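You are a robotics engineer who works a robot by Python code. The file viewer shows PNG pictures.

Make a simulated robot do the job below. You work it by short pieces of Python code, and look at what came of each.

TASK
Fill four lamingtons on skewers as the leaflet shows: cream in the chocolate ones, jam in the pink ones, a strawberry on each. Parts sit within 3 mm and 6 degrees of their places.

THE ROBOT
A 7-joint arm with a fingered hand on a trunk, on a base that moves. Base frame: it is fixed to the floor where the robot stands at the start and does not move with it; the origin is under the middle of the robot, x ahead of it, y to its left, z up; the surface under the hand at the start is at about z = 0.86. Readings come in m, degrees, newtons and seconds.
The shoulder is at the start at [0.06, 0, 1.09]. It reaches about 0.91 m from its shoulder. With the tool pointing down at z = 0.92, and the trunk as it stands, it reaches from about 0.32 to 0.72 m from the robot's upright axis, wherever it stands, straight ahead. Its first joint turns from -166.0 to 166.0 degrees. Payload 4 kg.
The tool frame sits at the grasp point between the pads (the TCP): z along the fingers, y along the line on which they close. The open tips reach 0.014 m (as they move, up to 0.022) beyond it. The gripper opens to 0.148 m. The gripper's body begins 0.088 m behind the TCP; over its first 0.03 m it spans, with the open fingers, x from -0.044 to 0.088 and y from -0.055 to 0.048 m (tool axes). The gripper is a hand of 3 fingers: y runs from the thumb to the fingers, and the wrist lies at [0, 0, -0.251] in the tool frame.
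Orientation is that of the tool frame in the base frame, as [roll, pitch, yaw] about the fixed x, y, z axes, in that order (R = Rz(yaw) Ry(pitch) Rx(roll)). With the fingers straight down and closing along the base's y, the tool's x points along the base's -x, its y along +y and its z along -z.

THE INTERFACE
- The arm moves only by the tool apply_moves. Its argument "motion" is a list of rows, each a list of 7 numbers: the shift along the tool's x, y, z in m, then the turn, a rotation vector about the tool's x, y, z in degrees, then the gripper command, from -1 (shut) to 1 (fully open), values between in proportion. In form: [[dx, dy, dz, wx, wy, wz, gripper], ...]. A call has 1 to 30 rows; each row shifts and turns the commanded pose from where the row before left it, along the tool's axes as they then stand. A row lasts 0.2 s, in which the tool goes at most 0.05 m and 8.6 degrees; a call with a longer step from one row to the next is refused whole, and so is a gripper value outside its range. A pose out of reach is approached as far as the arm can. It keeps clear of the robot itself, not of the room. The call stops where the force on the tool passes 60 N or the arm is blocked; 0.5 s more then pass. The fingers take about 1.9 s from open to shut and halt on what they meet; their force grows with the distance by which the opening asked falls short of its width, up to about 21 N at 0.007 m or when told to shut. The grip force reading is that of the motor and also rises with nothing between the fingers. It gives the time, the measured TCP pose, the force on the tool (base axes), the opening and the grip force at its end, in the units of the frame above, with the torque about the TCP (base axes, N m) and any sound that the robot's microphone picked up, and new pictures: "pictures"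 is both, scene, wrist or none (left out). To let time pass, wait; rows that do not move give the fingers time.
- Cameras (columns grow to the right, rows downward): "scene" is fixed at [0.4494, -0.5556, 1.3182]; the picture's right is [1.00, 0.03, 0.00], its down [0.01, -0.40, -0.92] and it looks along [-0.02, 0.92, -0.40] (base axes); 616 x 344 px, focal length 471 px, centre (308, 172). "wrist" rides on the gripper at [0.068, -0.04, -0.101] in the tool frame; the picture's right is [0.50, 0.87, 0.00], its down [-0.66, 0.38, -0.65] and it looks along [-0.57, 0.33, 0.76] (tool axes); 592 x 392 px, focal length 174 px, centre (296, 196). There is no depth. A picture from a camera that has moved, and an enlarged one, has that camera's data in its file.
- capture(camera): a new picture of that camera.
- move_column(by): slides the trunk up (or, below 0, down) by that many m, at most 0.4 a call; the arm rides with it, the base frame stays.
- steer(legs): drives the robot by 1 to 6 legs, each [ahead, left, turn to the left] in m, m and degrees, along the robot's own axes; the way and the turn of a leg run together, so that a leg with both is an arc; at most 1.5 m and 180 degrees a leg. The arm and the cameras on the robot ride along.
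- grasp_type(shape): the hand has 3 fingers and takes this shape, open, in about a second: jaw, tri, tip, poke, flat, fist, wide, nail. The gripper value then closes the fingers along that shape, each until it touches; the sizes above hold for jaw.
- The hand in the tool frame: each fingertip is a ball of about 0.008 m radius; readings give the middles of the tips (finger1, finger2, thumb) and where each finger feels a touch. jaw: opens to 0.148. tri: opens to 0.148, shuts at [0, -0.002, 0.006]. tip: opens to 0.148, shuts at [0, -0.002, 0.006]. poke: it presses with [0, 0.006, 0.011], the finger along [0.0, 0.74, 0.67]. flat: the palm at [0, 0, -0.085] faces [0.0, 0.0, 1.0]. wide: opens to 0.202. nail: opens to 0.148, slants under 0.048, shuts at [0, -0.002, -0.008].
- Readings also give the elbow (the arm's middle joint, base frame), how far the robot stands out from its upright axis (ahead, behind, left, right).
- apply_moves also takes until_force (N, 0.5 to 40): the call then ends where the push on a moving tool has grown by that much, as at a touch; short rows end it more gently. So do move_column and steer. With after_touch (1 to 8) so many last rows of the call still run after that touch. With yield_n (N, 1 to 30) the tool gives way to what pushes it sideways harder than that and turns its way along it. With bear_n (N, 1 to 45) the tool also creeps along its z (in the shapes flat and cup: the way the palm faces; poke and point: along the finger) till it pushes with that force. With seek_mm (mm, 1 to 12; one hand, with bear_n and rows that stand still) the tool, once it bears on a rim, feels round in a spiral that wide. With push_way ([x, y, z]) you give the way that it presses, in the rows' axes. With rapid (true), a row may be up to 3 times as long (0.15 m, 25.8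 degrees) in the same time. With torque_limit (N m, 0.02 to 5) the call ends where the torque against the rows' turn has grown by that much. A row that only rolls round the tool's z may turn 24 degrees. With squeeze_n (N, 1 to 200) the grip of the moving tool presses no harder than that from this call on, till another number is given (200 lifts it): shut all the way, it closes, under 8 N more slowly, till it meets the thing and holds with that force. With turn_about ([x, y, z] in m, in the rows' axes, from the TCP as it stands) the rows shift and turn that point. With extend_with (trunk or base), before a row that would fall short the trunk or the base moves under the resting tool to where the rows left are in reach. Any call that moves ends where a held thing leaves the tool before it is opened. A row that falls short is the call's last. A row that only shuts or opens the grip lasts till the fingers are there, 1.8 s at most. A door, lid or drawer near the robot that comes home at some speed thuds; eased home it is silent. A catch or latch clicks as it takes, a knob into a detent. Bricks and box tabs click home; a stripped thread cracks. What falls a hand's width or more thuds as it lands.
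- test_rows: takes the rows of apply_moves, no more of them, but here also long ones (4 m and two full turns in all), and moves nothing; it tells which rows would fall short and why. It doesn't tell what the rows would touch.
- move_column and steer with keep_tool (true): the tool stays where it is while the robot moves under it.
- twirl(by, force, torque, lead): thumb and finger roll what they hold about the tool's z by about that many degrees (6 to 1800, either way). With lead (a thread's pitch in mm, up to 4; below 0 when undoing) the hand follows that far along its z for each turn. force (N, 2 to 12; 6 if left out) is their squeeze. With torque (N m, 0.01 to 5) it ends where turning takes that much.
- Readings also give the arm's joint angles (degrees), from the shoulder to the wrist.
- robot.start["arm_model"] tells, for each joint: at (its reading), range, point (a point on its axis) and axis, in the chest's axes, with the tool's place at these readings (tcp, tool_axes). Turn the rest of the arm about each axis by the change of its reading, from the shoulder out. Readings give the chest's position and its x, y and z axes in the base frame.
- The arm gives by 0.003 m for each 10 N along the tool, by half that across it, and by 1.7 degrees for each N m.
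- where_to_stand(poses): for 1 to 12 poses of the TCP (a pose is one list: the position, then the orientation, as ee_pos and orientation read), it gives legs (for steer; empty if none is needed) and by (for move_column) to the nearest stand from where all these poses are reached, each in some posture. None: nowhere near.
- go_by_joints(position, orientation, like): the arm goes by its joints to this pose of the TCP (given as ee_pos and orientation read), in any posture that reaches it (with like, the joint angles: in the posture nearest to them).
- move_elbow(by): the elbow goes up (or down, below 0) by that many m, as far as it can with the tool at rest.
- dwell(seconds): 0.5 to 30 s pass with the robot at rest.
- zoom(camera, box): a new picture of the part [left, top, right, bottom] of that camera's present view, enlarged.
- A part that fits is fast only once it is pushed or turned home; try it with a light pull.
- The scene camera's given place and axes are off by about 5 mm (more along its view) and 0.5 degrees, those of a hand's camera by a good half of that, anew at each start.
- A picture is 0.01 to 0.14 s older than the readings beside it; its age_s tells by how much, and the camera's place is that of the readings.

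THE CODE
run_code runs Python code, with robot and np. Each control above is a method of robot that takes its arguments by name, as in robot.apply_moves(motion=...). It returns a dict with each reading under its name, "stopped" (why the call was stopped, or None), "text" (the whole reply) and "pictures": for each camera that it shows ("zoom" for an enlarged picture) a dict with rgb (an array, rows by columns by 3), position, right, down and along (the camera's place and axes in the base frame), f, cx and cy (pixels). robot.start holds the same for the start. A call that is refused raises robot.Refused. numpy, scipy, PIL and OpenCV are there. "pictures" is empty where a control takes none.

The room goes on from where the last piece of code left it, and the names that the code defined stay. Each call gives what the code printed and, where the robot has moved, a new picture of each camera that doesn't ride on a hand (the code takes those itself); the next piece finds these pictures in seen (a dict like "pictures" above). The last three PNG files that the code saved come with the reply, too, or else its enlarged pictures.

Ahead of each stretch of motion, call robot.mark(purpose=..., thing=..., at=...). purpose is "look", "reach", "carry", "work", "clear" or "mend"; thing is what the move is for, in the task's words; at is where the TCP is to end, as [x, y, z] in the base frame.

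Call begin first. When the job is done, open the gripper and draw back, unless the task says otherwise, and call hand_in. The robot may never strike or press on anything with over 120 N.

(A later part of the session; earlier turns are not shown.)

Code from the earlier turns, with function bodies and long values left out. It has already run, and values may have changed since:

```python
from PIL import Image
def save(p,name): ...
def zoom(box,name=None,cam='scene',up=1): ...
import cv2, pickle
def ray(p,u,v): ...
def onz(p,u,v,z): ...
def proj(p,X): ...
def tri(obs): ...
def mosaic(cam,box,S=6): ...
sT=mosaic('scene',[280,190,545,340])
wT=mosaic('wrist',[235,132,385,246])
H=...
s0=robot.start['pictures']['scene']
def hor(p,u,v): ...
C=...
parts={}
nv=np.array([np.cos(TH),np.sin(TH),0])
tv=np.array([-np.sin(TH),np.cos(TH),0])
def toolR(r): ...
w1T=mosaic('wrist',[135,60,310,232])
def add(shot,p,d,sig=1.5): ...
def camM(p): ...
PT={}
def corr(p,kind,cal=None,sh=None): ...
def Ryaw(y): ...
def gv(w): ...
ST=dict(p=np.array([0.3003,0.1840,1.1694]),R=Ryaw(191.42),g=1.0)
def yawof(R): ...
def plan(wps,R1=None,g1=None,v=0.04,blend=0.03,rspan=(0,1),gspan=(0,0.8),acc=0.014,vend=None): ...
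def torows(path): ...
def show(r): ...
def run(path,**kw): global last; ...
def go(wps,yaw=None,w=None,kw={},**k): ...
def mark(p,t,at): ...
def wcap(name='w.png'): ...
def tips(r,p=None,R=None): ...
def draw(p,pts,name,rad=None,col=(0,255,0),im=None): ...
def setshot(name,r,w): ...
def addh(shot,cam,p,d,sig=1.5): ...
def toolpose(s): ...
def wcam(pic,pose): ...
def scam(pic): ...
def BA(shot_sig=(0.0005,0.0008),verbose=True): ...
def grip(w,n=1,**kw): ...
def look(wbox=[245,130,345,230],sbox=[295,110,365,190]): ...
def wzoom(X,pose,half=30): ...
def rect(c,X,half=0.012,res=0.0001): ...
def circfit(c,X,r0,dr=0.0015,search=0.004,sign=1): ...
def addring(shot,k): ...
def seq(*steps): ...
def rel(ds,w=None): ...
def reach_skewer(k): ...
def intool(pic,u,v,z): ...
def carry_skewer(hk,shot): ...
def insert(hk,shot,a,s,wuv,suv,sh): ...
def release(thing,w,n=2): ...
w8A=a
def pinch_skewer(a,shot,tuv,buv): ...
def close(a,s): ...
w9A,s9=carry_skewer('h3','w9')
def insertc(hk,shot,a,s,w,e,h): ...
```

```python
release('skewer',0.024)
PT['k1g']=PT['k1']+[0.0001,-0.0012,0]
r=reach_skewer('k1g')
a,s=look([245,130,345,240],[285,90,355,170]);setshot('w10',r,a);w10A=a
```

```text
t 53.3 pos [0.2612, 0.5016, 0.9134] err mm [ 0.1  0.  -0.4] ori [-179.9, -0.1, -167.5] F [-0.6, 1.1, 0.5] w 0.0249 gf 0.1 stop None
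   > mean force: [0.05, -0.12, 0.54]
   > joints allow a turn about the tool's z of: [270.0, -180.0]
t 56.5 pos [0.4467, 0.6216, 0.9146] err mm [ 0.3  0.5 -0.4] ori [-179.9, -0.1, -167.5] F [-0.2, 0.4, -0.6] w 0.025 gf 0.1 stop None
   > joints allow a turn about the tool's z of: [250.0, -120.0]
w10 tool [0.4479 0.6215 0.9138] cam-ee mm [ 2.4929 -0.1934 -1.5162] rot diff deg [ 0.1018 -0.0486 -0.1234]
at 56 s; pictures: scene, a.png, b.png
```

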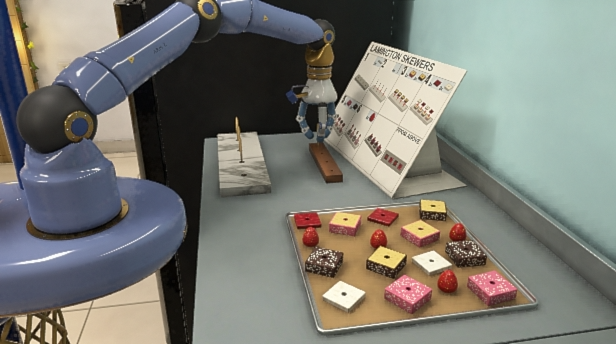

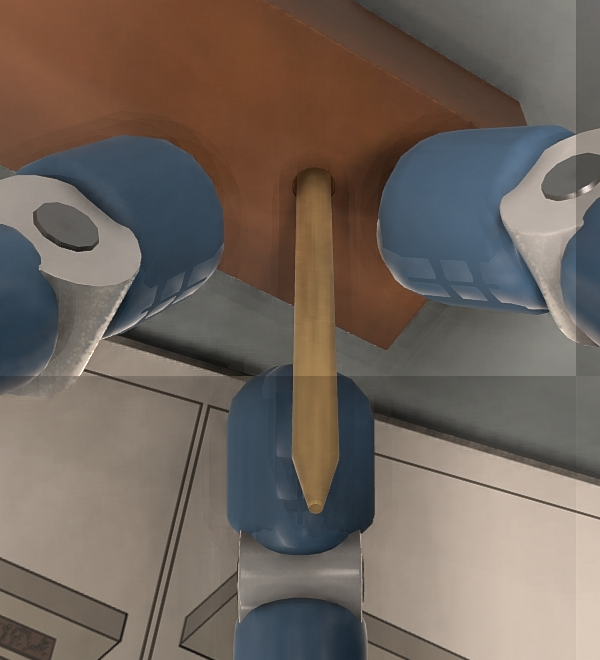

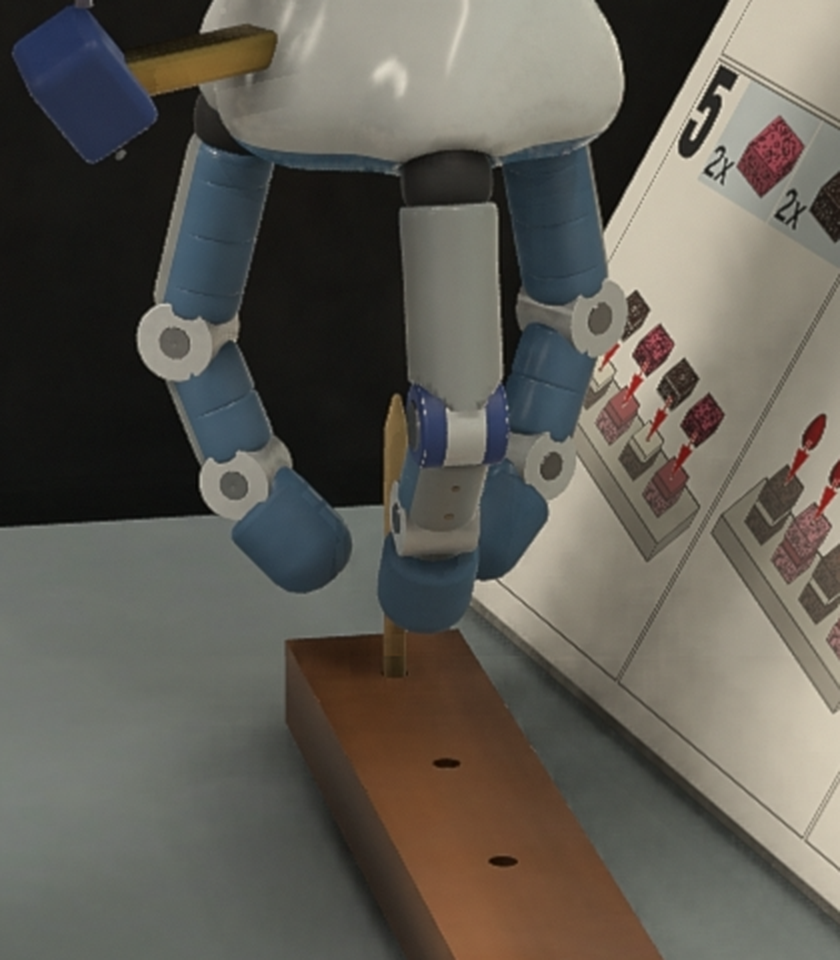

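```python
pinch_skewer(w10A,'w10',(315,508),(313,187))
ST['p']=(np.array(last['ee_pos'])+ST['p'])/2
w11A,s11=carry_skewer('h4','w11')
close(w11A,s11)
```

```text
[ 0.0018  0.0005 -0.0298] [0.0014 0.0008 0.0343] [-0.0018  0.0001  0.    ]
t 58.1 pos [0.4452, 0.6206, 0.9137] err mm [ 0.6 -0.6 -1.3] ori [-179.9, -0.1, -167.5] F [-0.6, -0.3, 0.4] w 0.0004 gf 7.2 stop None
   > touch: [[0.0013, -0.0001, 0.0058], [-0.0025, 0.0009, 0.0061], [-0.0004, -0.0023, 0.005]]
   > joints allow a turn about the tool's z of: [250.0, -120.0]
t 61.2 pos [0.2794, 0.422, 0.942] err mm [ 0.4 -0.6 -1. ] ori [-179.9, -0.2, -167.4] F [-0.2, 0.0, 0.1] w 0.0003 gf 6.8 stop None
   > touch: [[0.0009, 0.0025, 0.0065], [-0.0031, 0.0017, 0.0062], [-0.001, -0.0023, 0.006]]
   > joints allow a turn about the tool's z of: [280.0, -120.0]
w11 tool [0.2791 0.4228 0.9426] cam-ee mm [-0.5501  1.5397  1.1189] rot diff deg [ 0.0804 -0.1753 -0.1455]
at 61 s; pictures: scene, a.png, b.png, c.png
```

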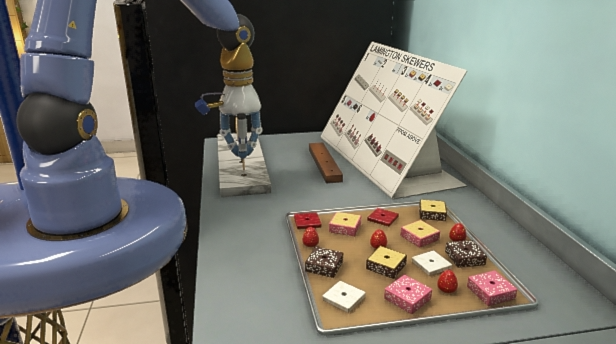

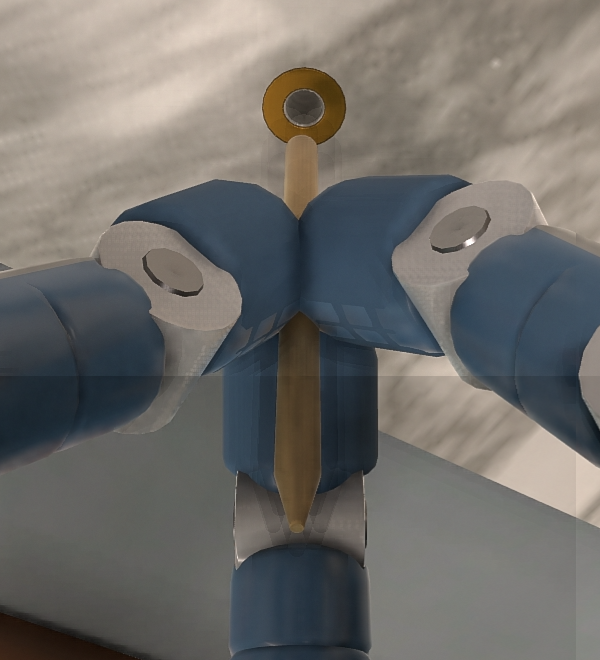

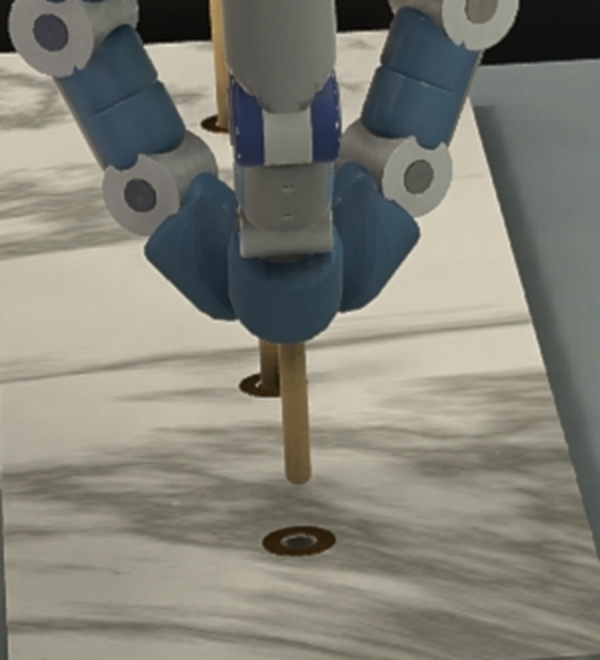

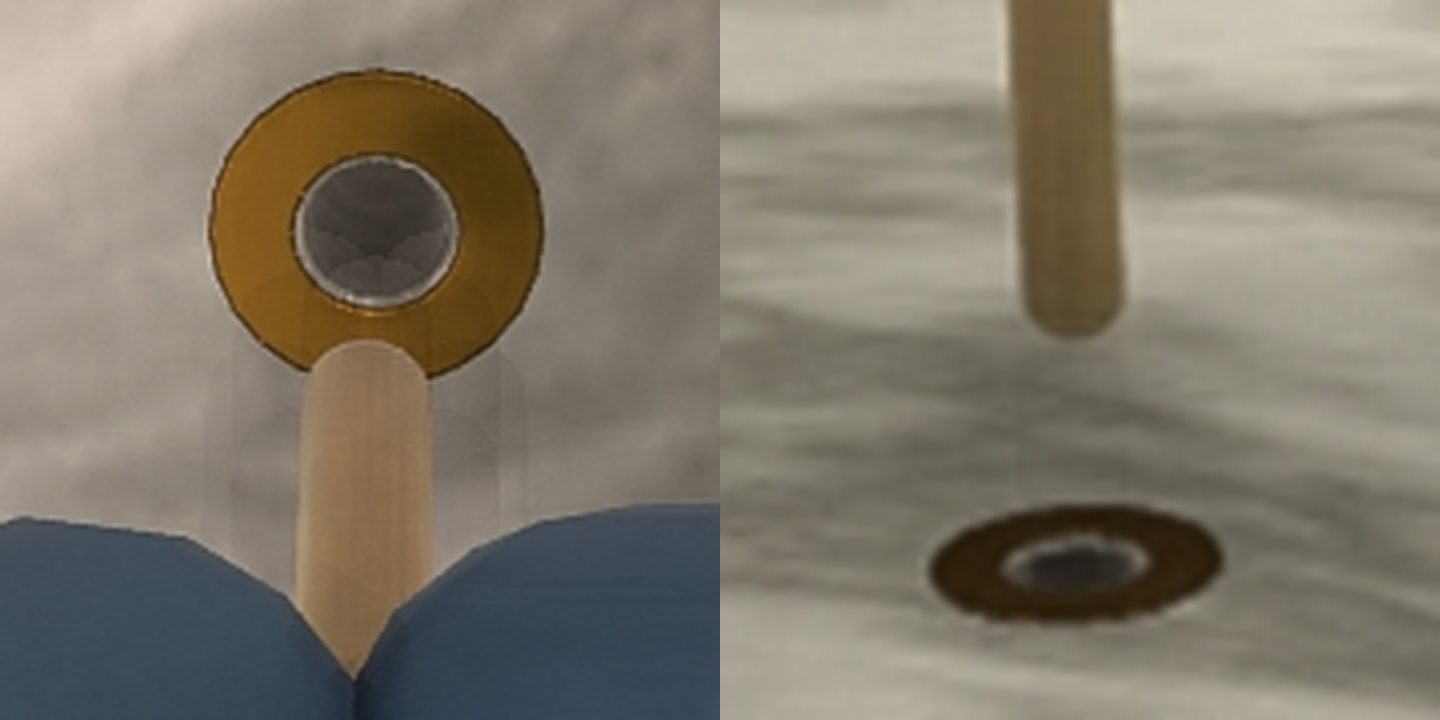

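```python
addring('w11','h4')
r=insertc('h4','w11',w11A,s11,(366,339),(1075,340),(1076,564))
a,s=look([245,130,345,240],[214,115,274,185])
sd=BA()
for k in H: print(k,PT[k],sd[k])
print([PT[k] for k in('h1','h2','h3','h4')],PT['pap1'],PT['pap2'])
```

```text
h4 [0.2788 0.4223 0.8813] d mm [-0.1616 -0.3036  0.    ] r 0.00696 score 53
lower end [0.2794 0.4224 0.8935] [0. 0.] to hole mm [ -0.5946  -0.054  -12.1555] in tool [-0.0003 -0.0004  0.0491]
t 64.5 pos [0.2785, 0.4231, 0.9156] err mm [0. 0. 0.] ori [-179.9, -0.1, -167.5] F [1.1, 0.2, 0.3] w 0.0004 gf 7.1 stop stopped in row 14: the force on the tool changed by as much as was asked; the commanded pose now lies on the row's line, as far along as the tool got
   > touch: [[0.0013, 0.0019, 0.0062], [-0.0025, 0.0017, 0.0059], [-0.001, -0.0015, 0.0058]]
   > joints allow a turn about the tool's z of: [290.0, -180.0]
   > stopped in row 14: the force on the tool changed by as much as was asked; the commanded pose now lies on the row's line, as far along as the tool got
depth 0.01480396983095944
rms 0.6302710292996375 S [-0.0013  0.0027  0.0032  0.0033  0.0021  0.0018] W [ 0.0008  0.0014  0.0019  0.0002 -0.004   0.0005] sdW [0.0002 0.0006 0.0008 0.0012 0.001  0.0011]
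jamA [0.4277 0.2384 0.8723] [0.0005 0.0008 0.0012]
pbA [0.4995 0.2204 0.8823] [0.0006 0.0007 0.0011]
jamB [0.5751 0.2571 0.8723] [0.0005 0.0006 0.0011]
cbB [0.6751 0.2782 0.8826] [0.0007 0.0007 0.0011]
pbB [0.633  0.188  0.8824] [0.0007 0.0008 0.0011]
ctA [0.459  0.0944 0.8823] [0.0006 0.0006 0.0011]
cbA [0.5607 0.0964 0.8823] [0.0006 0.0006 0.0011]
crB [0.6354 0.1028 0.8719] [0.0007 0.0008 0.0012]
ctB [0.6963 0.1238 0.8822] [0.0008 0.0008 0.0011]
crA [0.4876 0.0136 0.8719] [0.0007 0.0009 0.0013]
ptA [0.5815 0.0145 0.8822] [0.0007 0.0008 0.0011]
ptB [0.7092 0.0317 0.8823] [0.0009 0.0009 0.0012]
[array([0.2285, 0.6573, 0.8813]), array([0.2453, 0.5789, 0.8813]), array([0.2621, 0.5007, 0.8815]), array([0.279 , 0.4225, 0.8813])] [ 0.4577 -0.0509  0.8625] [0.3941 0.2626 0.8618]
at 65 s; pictures: scene, a.png, b.png
```

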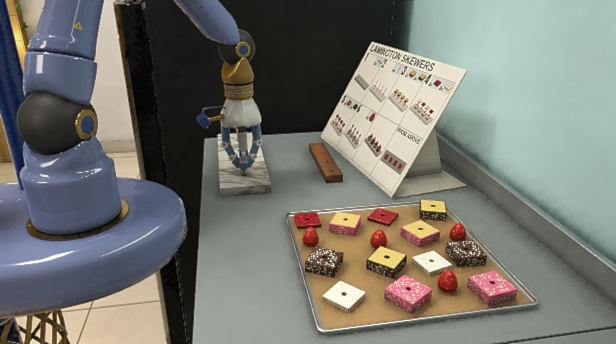

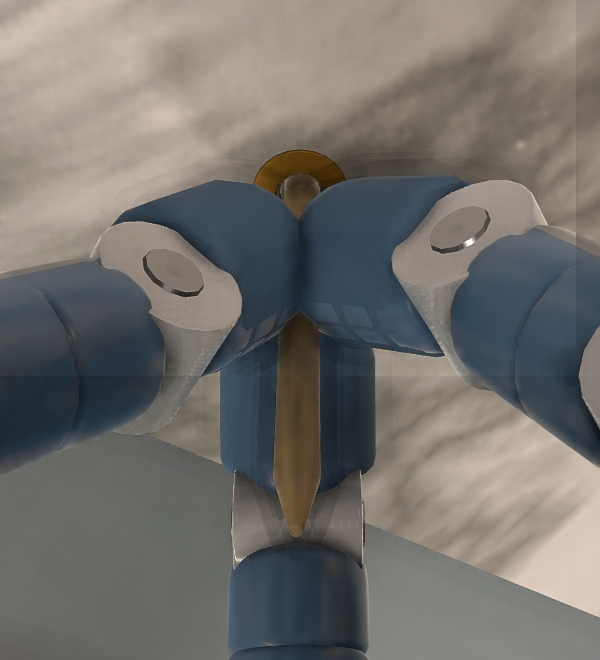

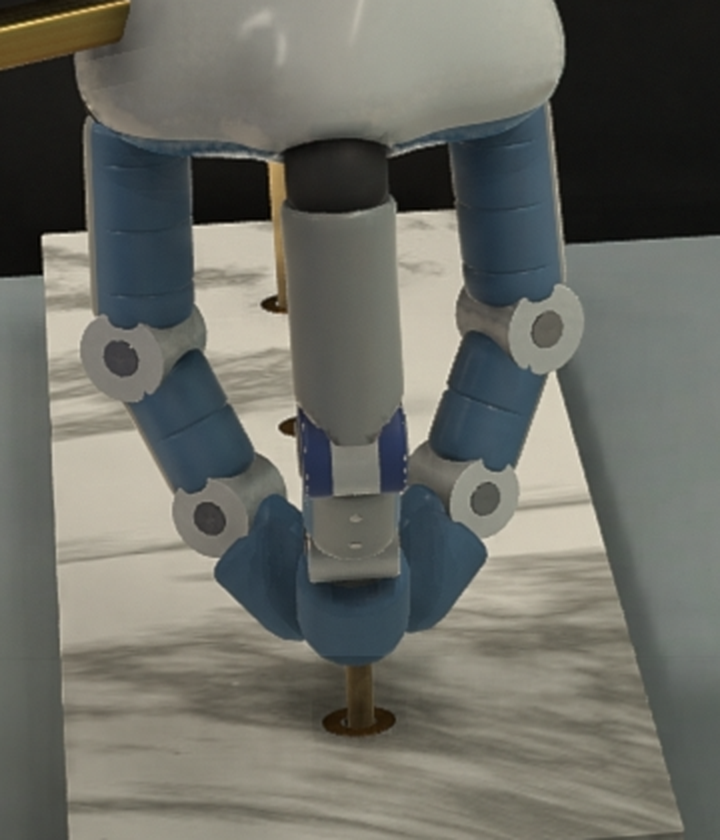

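```python
ZP=0.8622
cS=scam(sT)
for k,c in C.items():
    X=PT[k];P=np.array([onz(cS,u,v,X[2]-0.0005)[:2] for u,v in c]);E=np.roll(P,-1,0)-P
    ang=np.degrees(np.angle(np.sum(np.exp(4j*np.arctan2(E[:,1],E[:,0]))))/4)
    parts[k]=dict(p=X.copy(),ang=ang,half=0.023 if k[:2] in('ja','cr') else 0.025,h=0.010 if k[:2] in('ja','cr') else 0.02)
SB3={'s1':((185,287),(594,257),(699,473)),'s2':((593,298),(443,422),(547,664)),'s3':((1068,258),(349,591),(463,869)),'s4':((1006,553),(162,449),None)}
for k,(a_,b_,c_) in SB3.items():
    ob=[(cS,*a_),(wcam(wT,'w0'),*b_)]+([(wcam(w1T,'w1'),*c_)] if c_ else [])
    X,e=tri(ob);parts[k]=dict(p=X,h=0.034);print(k,X,np.round(e,4))
print('rim',tri([(cS,236,845),(wcam(wT,'w0'),121,48),(wcam(w1T,'w1'),62,57)]),tri([(cS,42,146),(wcam(wT,'w0'),830,260),(wcam(w1T,'w1'),977,539)]))
pap=np.array([PT['pap1'],PT['pap2'],onz(cS,1505,679,ZP)]);print(pap@nv,pap@tv)
def dist(k,Q):
    o=parts[k];d=Q-o['p'][:2]
    if k[0]=='s': return np.linalg.norm(d,axis=-1)-0.0155
    a=np.radians(o['ang']);l=np.abs(d@np.array([[np.cos(a),-np.sin(a)],[np.sin(a),np.cos(a)]]))-o['half']
    return np.linalg.norm(np.maximum(l,0),axis=-1)+np.minimum(l.max(-1),0)
def clear(k,yaw,rr,zball,gone,shift=0.0):
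    """least gap of the three fingers (slanted rods, 10 mm radius) to the other parts, and to the paper's edge"""
    c=parts[k]['p'][:2]+shift*np.array([np.cos(np.radians(yaw+90)),np.sin(np.radians(yaw+90))]);best=(1,None);rim=1
    sl=np.tan(np.radians(np.interp(rr,[0.01,0.028,0.082],[52,45,5])))
    for a in np.radians(yaw+90+np.array([0,120,240])):
        u=np.array([np.cos(a),np.sin(a)])
        for j in parts:
            if j==k or j in gone: continue
            top=parts[j]['h']-(0.012 if j[0]=='s' else 0)
            for hh in np.linspace(0,0.025,11):
                dz=max(zball+hh-top,0);dd=dist(j,c+u*(rr+hh*sl));g=np.hypot(max(dd,0),dz)-0.010
                if g<best[0]: best=(g,j)
        q=np.r_[c+u*rr,0];rim=min(rim,q@nv-(pap@nv)[:2].mean(),(pap@nv)[2]-q@nv,q@tv-(pap@tv)[[0,2]].mean(),(pap@tv)[1]-q@tv)
    return best,rim
def opts(k,gone):
    o=parts[k];big=o['h']>0.015
    for y in sorted((o['ang']+np.arange(4)*90)%360):
        (g,j),rim=clear(k,y,0.042 if big else 0.040,0.012 if big else 0.009,gone,0.002);print('  ',k,'yaw %.1f gap %.1f (%s) ball centre to paper edge %.1f'%(y,g*1000,j,rim*1000))
for k in('cbA','cbB','pbA','pbB'): opts(k,[])
g=['cbA','cbB','pbA','pbB']
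for k in('crA','crB','jamA','jamB'): opts(k,g)
g+=['crA','crB','jamA','jamB']
for k in('ctA','ctB','ptA','ptB'): opts(k,g)
```

```text
s1 [0.4349 0.1628 0.8758] [0.001  0.0004 0.0007]
s2 [0.5544 0.1585 0.8761] [0.001  0.0006 0.0006]
s3 [0.699  0.1836 0.8766] [0.0009 0.0004 0.0005]
s4 [0.6456 0.0405 0.8755] [0.0005 0.0005]
rim (array([ 0.4527, -0.0583,  0.8679]), [np.float64(0.0017598561025886235), np.float64(0.0002681258735170869), np.float64(0.0015136228362850846)]) (array([0.3865, 0.2645, 0.8667]), [np.float64(0.0008507623730436121), np.float64(0.0013969094046286145), np.float64(0.0006368837995366114)])
[0.4376 0.4395 0.7478] [-0.1434  0.1765 -0.1447]
   cbA yaw 57.4 gap -0.6 (crB) ball centre to paper edge 84.5
   cbA yaw 147.4 gap 0.8 (s2) ball centre to paper edge 92.3
   cbA yaw 237.4 gap -7.9 (s2) ball centre to paper edge 91.0
   cbA yaw 327.4 gap -3.8 (ptA) ball centre to paper edge 84.7
   cbB yaw 79.7 gap 18.4 (s3) ball centre to paper edge -1.2
   cbB yaw 169.7 gap 13.4 (pbB) ball centre to paper edge -10.7
   cbB yaw 259.7 gap 7.0 (pbB) ball centre to paper edge -10.6
   cbB yaw 349.7 gap 15.6 (jamB) ball centre to paper edge 1.5
   pbA yaw 72.1 gap -3.9 (jamA) ball centre to paper edge 40.8
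   pbA yaw 162.1 gap 9.7 (jamB) ball centre to paper edge 28.4
   pbA yaw 252.1 gap 9.1 (s1) ball centre to paper edge 21.9
   pbA yaw 342.1 gap -1.9 (jamA) ball centre to paper edge 24.7
   pbB yaw 34.9 gap -5.1 (s3) ball centre to paper edge 48.9
   pbB yaw 124.9 gap 3.2 (s3) ball centre to paper edge 58.1
   pbB yaw 214.9 gap -3.9 (ctB) ball centre to paper edge 63.8
   pbB yaw 304.9 gap 3.7 (crB) ball centre to paper edge 49.3
   crA yaw 54.1 gap 14.9 (ptA) ball centre to paper edge 13.2
   crA yaw 144.1 gap -2.2 (ctA) ball centre to paper edge 10.4
   crA yaw 234.1 gap 9.3 (ctA) ball centre to paper edge 3.8
   crA yaw 324.1 gap 30.8 (ctA) ball centre to paper edge 4.9
   crB yaw 28.0 gap -10.0 (ctB) ball centre to paper edge 66.5
   crB yaw 118.0 gap 6.5 (ctB) ball centre to paper edge 77.8
   crB yaw 208.0 gap -4.6 (ctB) ball centre to paper edge 74.4
   crB yaw 298.0 gap -10.0 (ctB) ball centre to paper edge 64.5
   jamA yaw 9.8 gap 39.0 (s1) ball centre to paper edge -11.4
   jamA yaw 99.8 gap 17.5 (s1) ball centre to paper edge -13.1
   jamA yaw 189.8 gap -2.3 (s1) ball centre to paper edge -5.2
   jamA yaw 279.8 gap 10.3 (s1) ball centre to paper edge -4.7
   jamB yaw 58.6 gap 21.9 (s2) ball centre to paper edge 13.7
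   jamB yaw 148.6 gap 25.0 (s2) ball centre to paper edge 5.6
   jamB yaw 238.6 gap 50.7 (s2) ball centre to paper edge 4.9
   jamB yaw 328.6 gap 45.7 (s2) ball centre to paper edge 11.8
   ctA yaw 70.4 gap 30.8 (s1) ball centre to paper edge -7.5
   ctA yaw 160.4 gap 7.4 (s1) ball centre to paper edge 7.2
   ctA yaw 250.4 gap -0.1 (s1) ball centre to paper edge -5.1
   ctA yaw 340.4 gap 20.4 (s1) ball centre to paper edge -10.8
   ctB yaw 9.8 gap -10.0 (s3) ball centre to paper edge 5.2
   ctB yaw 99.8 gap -6.7 (s3) ball centre to paper edge 20.7
   ctB yaw 189.8 gap 4.2 (ptB) ball centre to paper edge 3.9
   ctB yaw 279.8 gap 13.2 (s3) ball centre to paper edge -3.0
   ptA yaw 45.6 gap -4.8 (s4) ball centre to paper edge 3.3
   ptA yaw 135.6 gap 17.9 (s4) ball centre to paper edge 14.9
   ptA yaw 225.6 gap 28.4 (s4) ball centre to paper edge 2.7
   ptA yaw 315.6 gap 4.3 (s4) ball centre to paper edge -1.5
   ptB yaw 20.7 gap 6.0 (ctB) ball centre to paper edge 5.7
   ptB yaw 110.7 gap 5.6 (s4) ball centre to paper edge -3.0
   ptB yaw 200.7 gap -9.2 (s4) ball centre to paper edge -13.4
   ptB yaw 290.7 gap 10.3 (s4) ball centre to paper edge -8.8
at 65 s; pictures: none, as the robot has not moved
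```

```python
release('skewer',0.024)
def thumbdir(yaw): return np.array([np.cos(np.radians(yaw+90)),np.sin(np.radians(yaw+90)),0])
def approach(k,yaw,thing,zg,zpre=0.915,w=0.067,zup=0.995,via=None,shift=0.002,test=False):
    X=parts[k]['p']+thumbdir(yaw)*shift;p=ST['p']
    zmid=max(zpre+0.03,0.945)
    wps=[[p[0],p[1],zup]]+([via] if via is not None else [])+[[X[0],X[1],zmid],[X[0],X[1],zpre]]
    L=np.linalg.norm(np.diff(np.array([p]+wps),axis=0),axis=1);f0=min(0.4,L[0]*0.9/L.sum())
    path=plan(wps,Ryaw(yaw),gv(w),blend=[0.025]+([0.08] if via is not None else [])+[0.03],rspan=(f0,0.92),gspan=(f0,0.8))
    t=robot.test_rows(motion=torows(path[:30]))['text'];print(len(path),t)
    if test or 'every row is in reach' not in t: return
    mark('reach',thing,[X[0],X[1],zg]);r=run(path);print(r['fingertips'],r['joint angles']);return r
r=approach('cbB',169.7,'chocolate bottom',0.8845,via=nv*0.55+tv*0.19+[0,0,0.985])
def lookat(shot,X,r=None,wbox=[205,95,385,265],half=(40,65,18)):
    u,v=proj(scam(s0),X);a=mosaic('wrist',wbox,S=5);save(a,'a.png')
    s=mosaic('scene',[int(u)-half[0],int(v)-half[1],int(u)+half[0],min(int(v)+half[2],344)]);Image.fromarray(s['rgb']).resize((s['rgb'].shape[1]*2,s['rgb'].shape[0]*2),Image.LANCZOS).save('b.png')
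    setshot(shot,last if r is None else r,a);return a,s
a,s=lookat('w12',parts['cbB']['p'])
sk=zoom([205,108,285,188],'c.png')
```

```text
t 66.1 pos [0.2785, 0.4231, 0.9156] err mm [0. 0. 0.] ori [-179.9, -0.1, -167.5] F [-0.2, 0.6, -0.4] w 0.0249 gf 0.0 stop None
   > mean force: [0.06, -0.23, 0.35]
   > joints allow a turn about the tool's z of: [290.0, -180.0]
17 every row is in reach
fingertips at the last pose, as now bent (base frame): [[0.66, 0.289, 0.908], [0.694, 0.283, 0.908], [0.671, 0.257, 0.908]]
t 70.1 pos [0.6754, 0.2774, 0.9147] err mm [ 0.7  1.2 -0.3] ori [-179.9, -0.2, 169.6] F [-0.3, -0.1, 1.0] w 0.0665 gf 0.1 stop None
   > joints allow a turn about the tool's z of: [250.0, -100.0]
[[0.0348, 0.02, 0.0057], [-0.0349, 0.0197, 0.0059], [-0.0004, -0.0408, 0.0056]] [-8.7, 69.5, -32.6, 33.5, 30.6, 81.8, -77.0]
w12 tool [0.675  0.277  0.9142] cam-ee mm [-0.7016 -0.8877 -1.0979] rot diff deg [ 0.072  -0.2976 -0.0418]
at 70 s; pictures: scene, a.png, b.png, c.png
```

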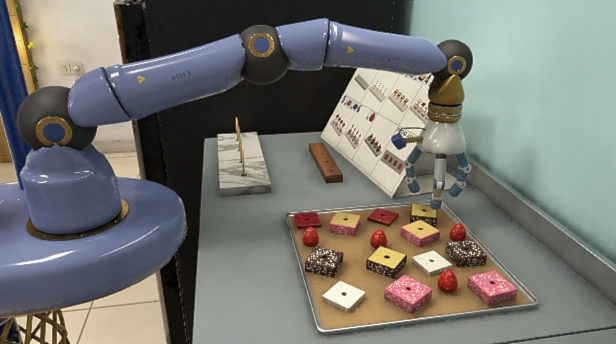

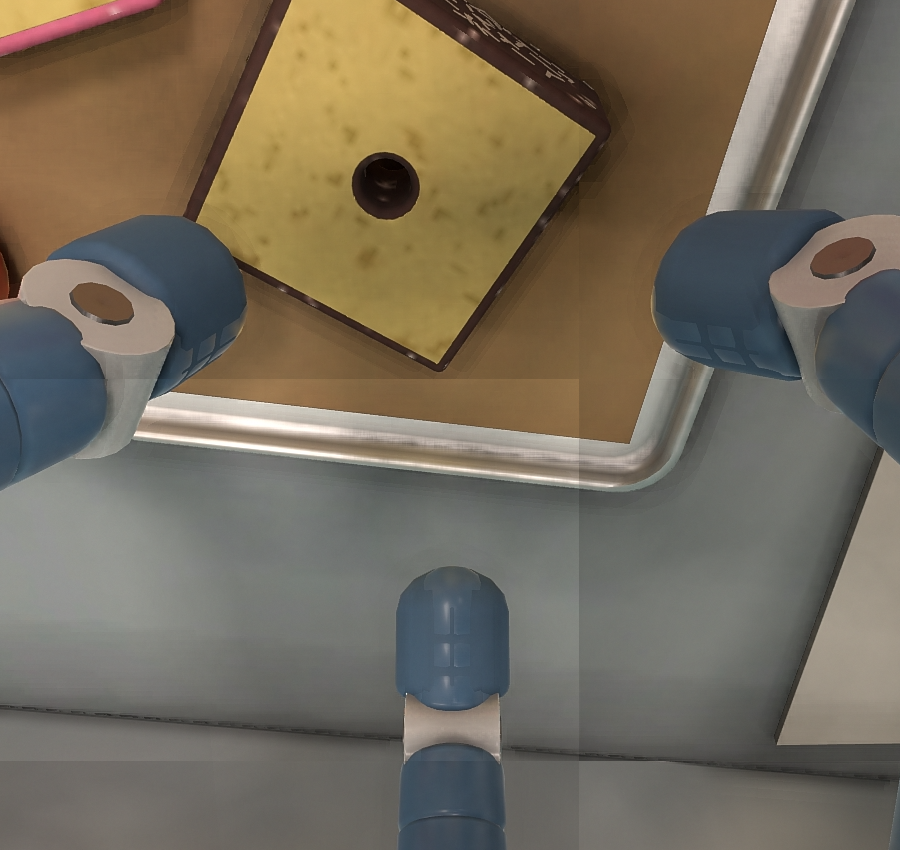

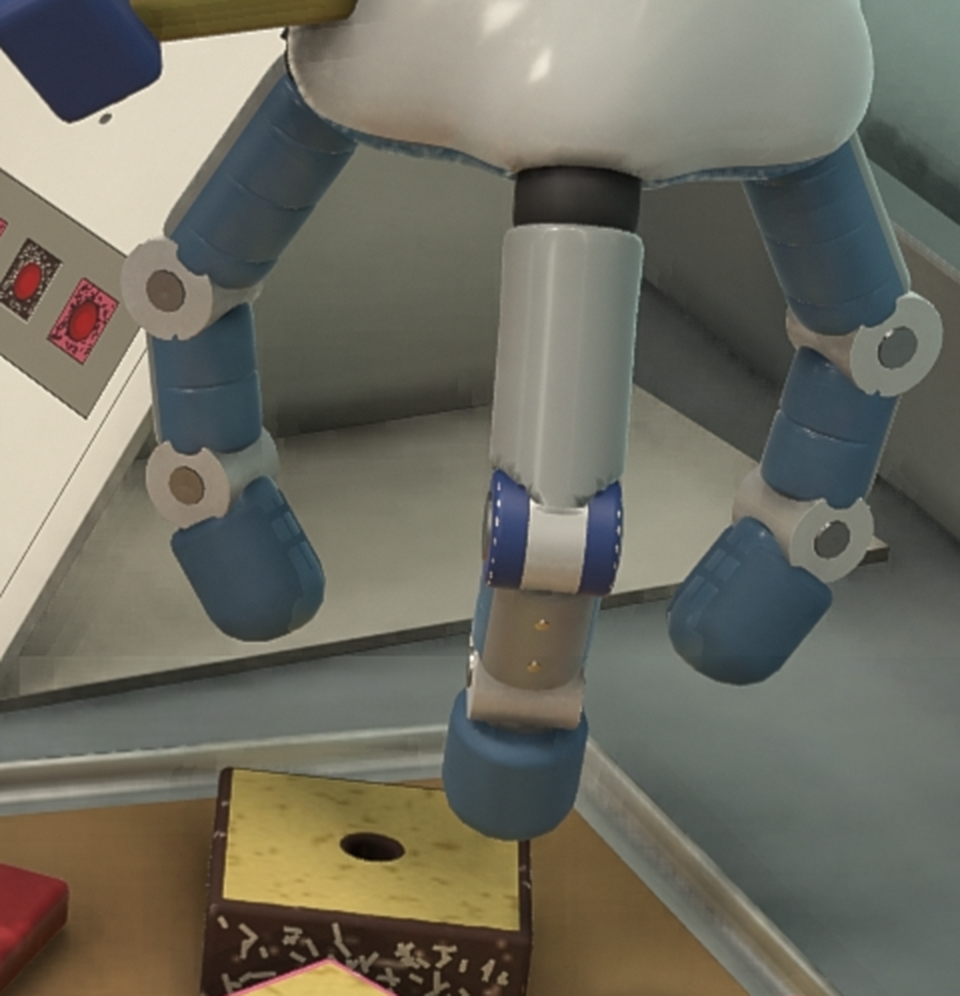

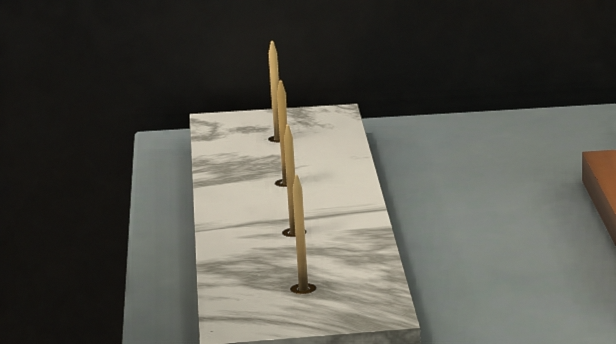

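```python
w12A,s12=a,s
cw=wcam(a,'w12');X=onz(cw,386,186,0.8823);print(X,X-parts['cbB']['p'],onz(scam(s),372/2,847/2,0.8823),tri([(cw,386,186),(scam(s),372/2,847/2)]))
sT2=mosaic('scene',[280,190,545,340])
d=np.abs(sT2['rgb'].astype(int)-sT['rgb']).sum(-1)
Image.fromarray(np.vstack([sT2['rgb'][::2,::2],(0.5*sT2['rgb'][::2,::2]+0.5*sT['rgb'][::2,::2]).astype(np.uint8)])).save('a.png')
w=wcap()
print(last['text'])
```

```text
[0.6528 0.2582 0.8823] [-0.0223 -0.02   -0.0003] [0.6534 0.2586 0.8823] (array([0.653 , 0.2582, 0.8824]), [np.float64(0.00024501050023414625), np.float64(0.0002450105002339841)])
clock: 70.1
ee_pos: [0.6754, 0.2774, 0.9147]
orientation: [-179.9, -0.2, 169.6]
ft_force: [-0.3, -0.1, 1.0]
ft_torque: [0.01, 0.0, -0.01]
grip_width: 0.0665
gripper_force: 0.1
shape: tri
fingertips: [[0.0348, 0.02, 0.0057], [-0.0349, 0.0197, 0.0059], [-0.0004, -0.0408, 0.0056]]
joint angles: [-8.7, 69.5, -32.6, 33.5, 30.6, 81.8, -77.0]
elbow: [0.3527, 0.2418, 1.1829]
joints allow a turn about the tool's z of: [250.0, -100.0]
trunk travel left (down, up): [-0.526, 0.064]
robot x, y, heading: [-0.0163, 0.137, 11.3]
stands out: [0.784, 0.304, 0.336, 0.291]
chest position: [-0.0197, 0.1378, 1.0918]
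chest axes: [[0.9803, 0.1976, -0.0002], [-0.1976, 0.9803, -0.0001], [0.0002, 0.0002, 1.0]]
at 70 s; pictures: a.png, w.png
```

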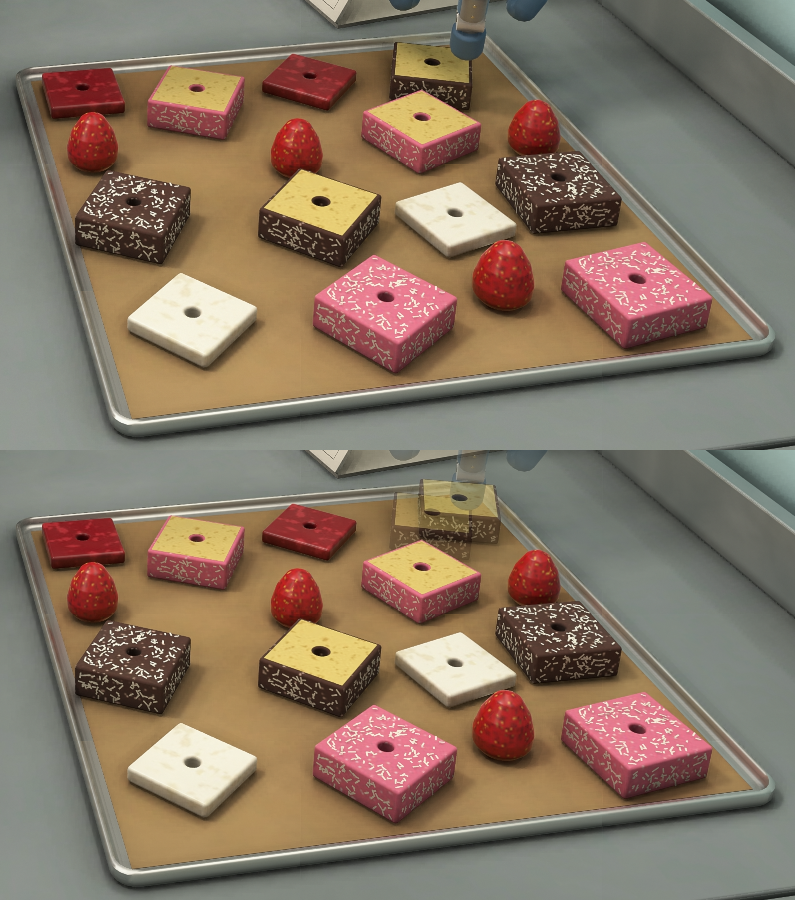

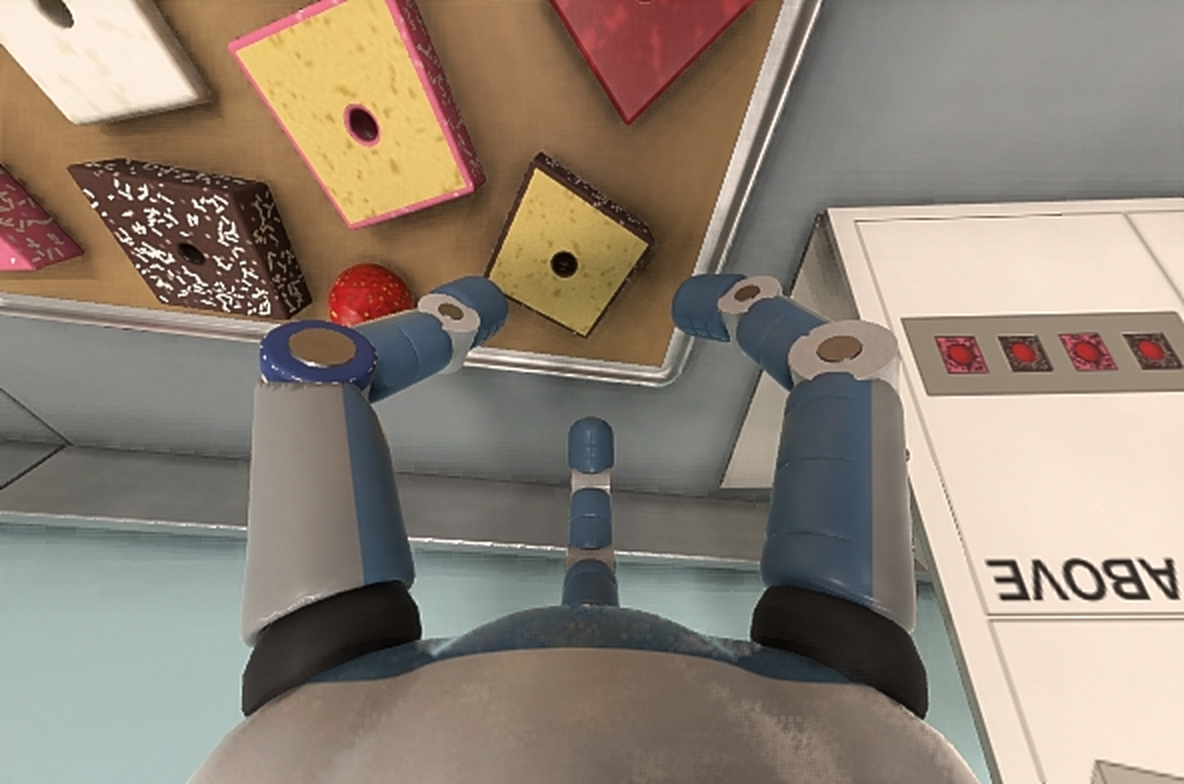

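```python
def sqfit(c,X,ang,half,search=0.003,da=5,name=None):
    """fit a square's top outline on the plane z=X[2]; returns centre, angle"""
    im,g=rect(c,X,half=0.045,res=0.00015);res=g[1]-g[0]
    G=cv2.GaussianBlur(cv2.cvtColor(im,cv2.COLOR_RGB2LAB).astype(np.float32),(0,0),1.2)
    def samp(P): return cv2.remap(G,((P[...,0]-g[0])/res).astype(np.float32),((-P[...,1]-g[0])/res).astype(np.float32),cv2.INTER_LINEAR)
    s=np.linspace(-0.8,0.8,25)*half;best=(-1,)
    xs=np.arange(-search,search+1e-9,0.0003);O=np.stack(np.meshgrid(xs,xs),-1).reshape(-1,1,2)
    for a in np.arange(ang-da,ang+da+.01,0.5):
        N=np.array([[np.cos(t),np.sin(t)] for t in np.radians(a+np.arange(4)*90)]);T=N[:,::-1]*[-1,1]
        NN=np.repeat(N,len(s),0);P=NN*half+np.concatenate([t*s[:,None] for t in T])
        sc=np.minimum(np.linalg.norm(samp(O+P+NN*0.0005)-samp(O+P-NN*0.0005),axis=-1),35).mean(1);i=sc.argmax()
        if sc[i]>best[0]: best=(sc[i],O[i,0],a)
    sc,o,a=best
    if name:
        P=o+np.array([[np.cos(t),np.sin(t)] for t in np.radians(a+45+np.arange(4)*90)])*half*2**.5
        cv2.polylines(im,[np.round(np.c_[(P[:,0]-g[0])/res,(-P[:,1]-g[0])/res]).astype(np.int32)],True,(0,255,0),1)
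        cv2.circle(im,(int(round((o[0]-g[0])/res)),int(round((-o[1]-g[0])/res))),int(0.0045/res),(0,255,0),1);Image.fromarray(im).save(name)
    return np.r_[X[:2]+o,X[2]],a,sc
aa=mosaic('wrist',[225,65,345,185]);cw=wcam(aa,'w12')
X0=np.array([0.653,0.2582,0.8823])
print(circfit(cw,X0,0.0045,0.001))
for hf in(0.023,0.0235,0.024,0.0245,0.025): print(hf,sqfit(cw,X0,-10.3,hf))
print(sqfit(cw,X0,-10.3,0.0235,name='a.png'))
parts['cbB']['p']=X0.copy();opts('cbB',[])
```

```text
(array([0.6529, 0.2582, 0.8823]), np.float64(0.005171750168077212), np.float32(43.182583))
0.023 (array([0.6527, 0.2582, 0.8823]), np.float64(-12.3), np.float32(34.41494))
0.0235 (array([0.6539, 0.2591, 0.8823]), np.float64(-12.8), np.float32(31.032436))
0.024 (array([0.6533, 0.257 , 0.8823]), np.float64(-12.3), np.float32(30.051674))
0.0245 (array([0.6512, 0.2582, 0.8823]), np.float64(-11.3), np.float32(24.788782))
0.025 (array([0.6506, 0.2585, 0.8823]), np.float64(-12.3), np.float32(26.177767))
(array([0.6539, 0.2591, 0.8823]), np.float64(-12.8), np.float32(31.032436))
   cbB yaw 79.7 gap -6.1 (jamB) ball centre to paper edge 24.5
   cbB yaw 169.7 gap -10.0 (pbB) ball centre to paper edge 15.0
   cbB yaw 259.7 gap -2.5 (pbB) ball centre to paper edge 15.1
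   cbB yaw 349.7 gap 5.3 (jamB) ball centre to paper edge 16.5
at 70 s; pictures: a.png
```

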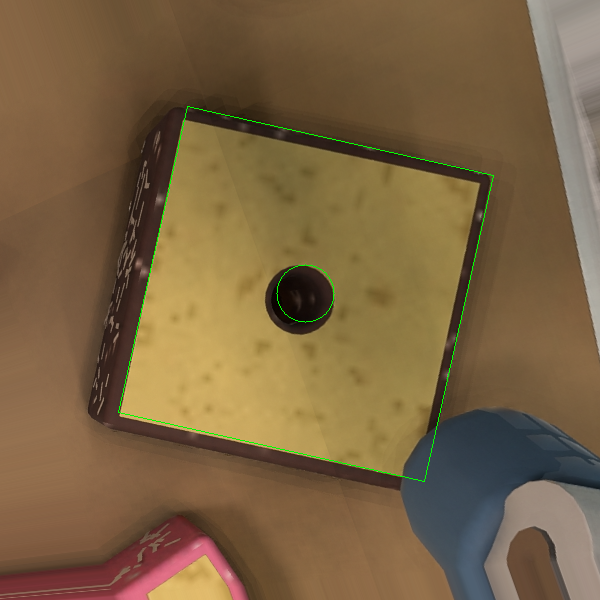

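```python
parts['cbB']['ang']=-12.3
opts('pbB',['cbA']);opts('cbB',['cbA','pbB'])
ST['p']=toolpose('w12')[0].copy()
X=parts['cbA']['p']+thumbdir(147.4)*0.002
mark('reach','chocolate bottom',[X[0],X[1],0.882])
r=go([(ST['p']+[X[0],X[1],0.915])/2+[0,0,0.02],[X[0],X[1],0.917]],yaw=147.4,blend=0.1)
a,s=lookat('w13',parts['cbA']['p'],wbox=[205,75,385,245]);w13A=a
cw=wcam(a,'w13');print(circfit(cw,parts['cbA']['p'],0.005,0.0005),sqfit(cw,parts['cbA']['p'],-32.6,0.0225,name='c.png'),parts['cbA'])
```

```text
pbB yaw 34.9 gap -5.1 (s3) ball centre to paper edge 48.9
   pbB yaw 124.9 gap -6.7 (cbB) ball centre to paper edge 58.1
   pbB yaw 214.9 gap -7.5 (cbB) ball centre to paper edge 63.8
   pbB yaw 304.9 gap 1.8 (cbB) ball centre to paper edge 49.3
   cbB yaw 77.7 gap -5.2 (jamB) ball centre to paper edge 23.6
   cbB yaw 167.7 gap 14.8 (jamB) ball centre to paper edge 14.9
   cbB yaw 257.7 gap 26.8 (jamB) ball centre to paper edge 15.7
   cbB yaw 347.7 gap 4.3 (jamB) ball centre to paper edge 17.1
t 72.3 pos [0.5611, 0.0933, 0.9154] err mm [ 1.4 -1.4 -1.6] ori [-180.0, -0.1, 147.4] F [-0.2, 0.1, -1.1] w 0.0665 gf 0.1 stop None
   > joints allow a turn about the tool's z of: [280.0, -140.0]
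w13 tool [0.56   0.0937 0.9161] cam-ee mm [-2.107   0.8308  1.3191] rot diff deg [ 0.0119 -0.0564  0.0787]
(array([0.5597, 0.0967, 0.8823]), np.float64(0.005178068372404232), np.float32(58.16577)) (array([0.5595, 0.0967, 0.8823]), np.float64(-32.6), np.float32(35.0)) {'p': array([0.5607, 0.0964, 0.8823]), 'ang': np.float64(-32.589646271070976), 'half': 0.025, 'h': 0.02}
at 72 s; pictures: scene, a.png, b.png, c.png
```

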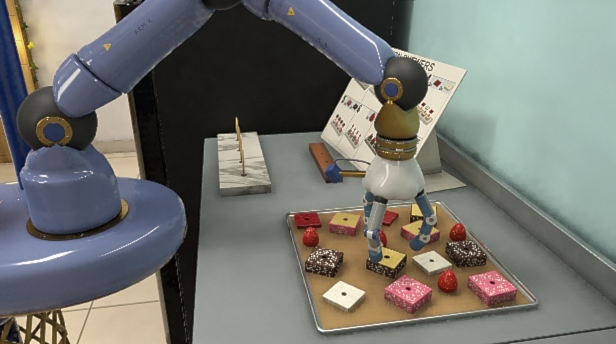

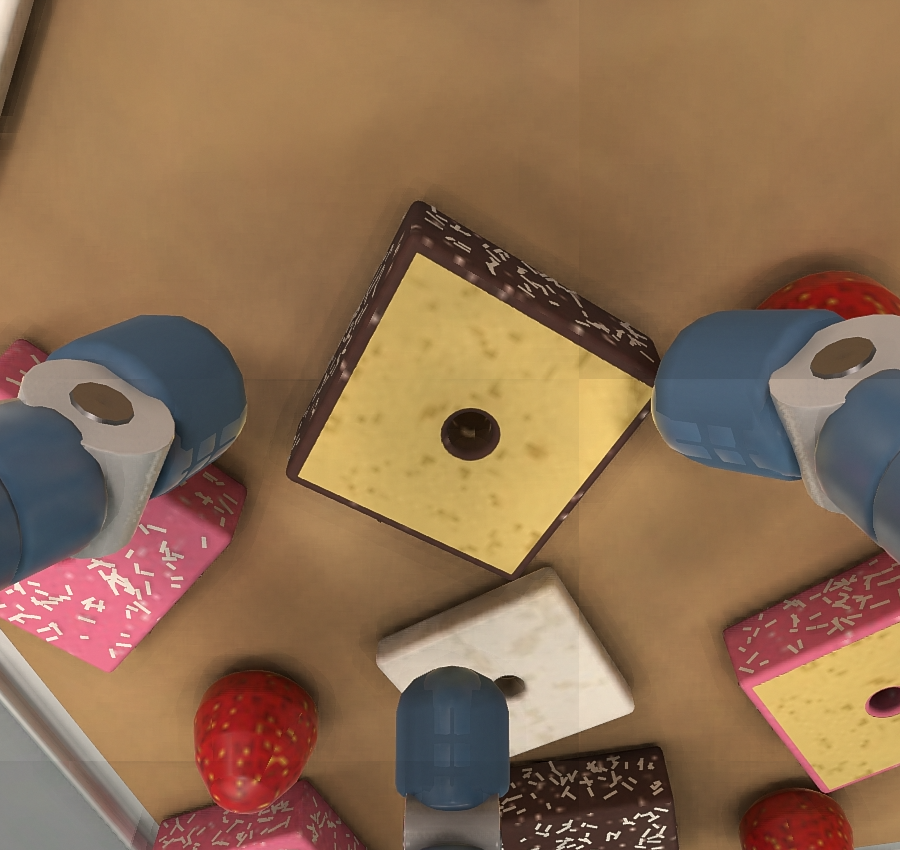

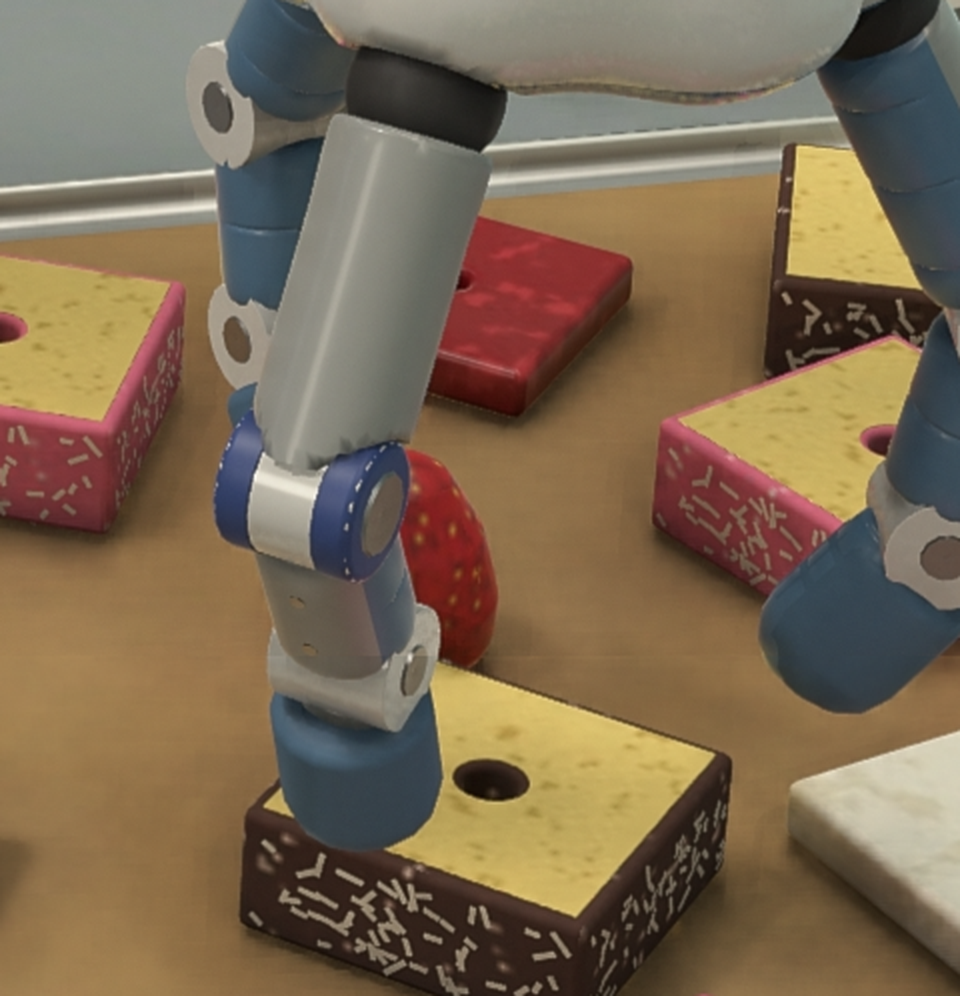

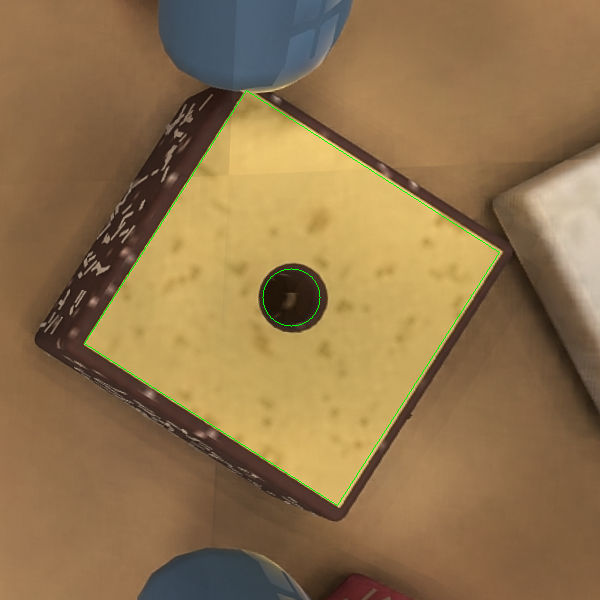

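```python
ST['p']=toolpose('w13')[0].copy()
X=np.array([0.5597,0.0967,0])+thumbdir(147.4)*0.002
r=go([[X[0],X[1],0.903],[X[0],X[1],0.8815]],v=0.008,acc=0.006,blend=0.005,kw=dict(until_force=3))
a,s=lookat('w14',parts['cbA']['p'],wbox=[205,115,385,285],half=(40,45,25))
```

```text
t 74.4 pos [0.5581, 0.095, 0.8805] err mm [-0.5 -0.  -1. ] ori [-180.0, -0.1, 147.4] F [0.2, 0.3, -0.4] w 0.0665 gf 0.0 stop None
   > joints allow a turn about the tool's z of: [280.0, -150.0]
w14 tool [0.5585 0.0951 0.881 ] cam-ee mm [0.8992 0.2254 0.9093] rot diff deg [-0.1312 -0.1809 -0.0363]
at 74 s; pictures: scene, a.png, b.png
```

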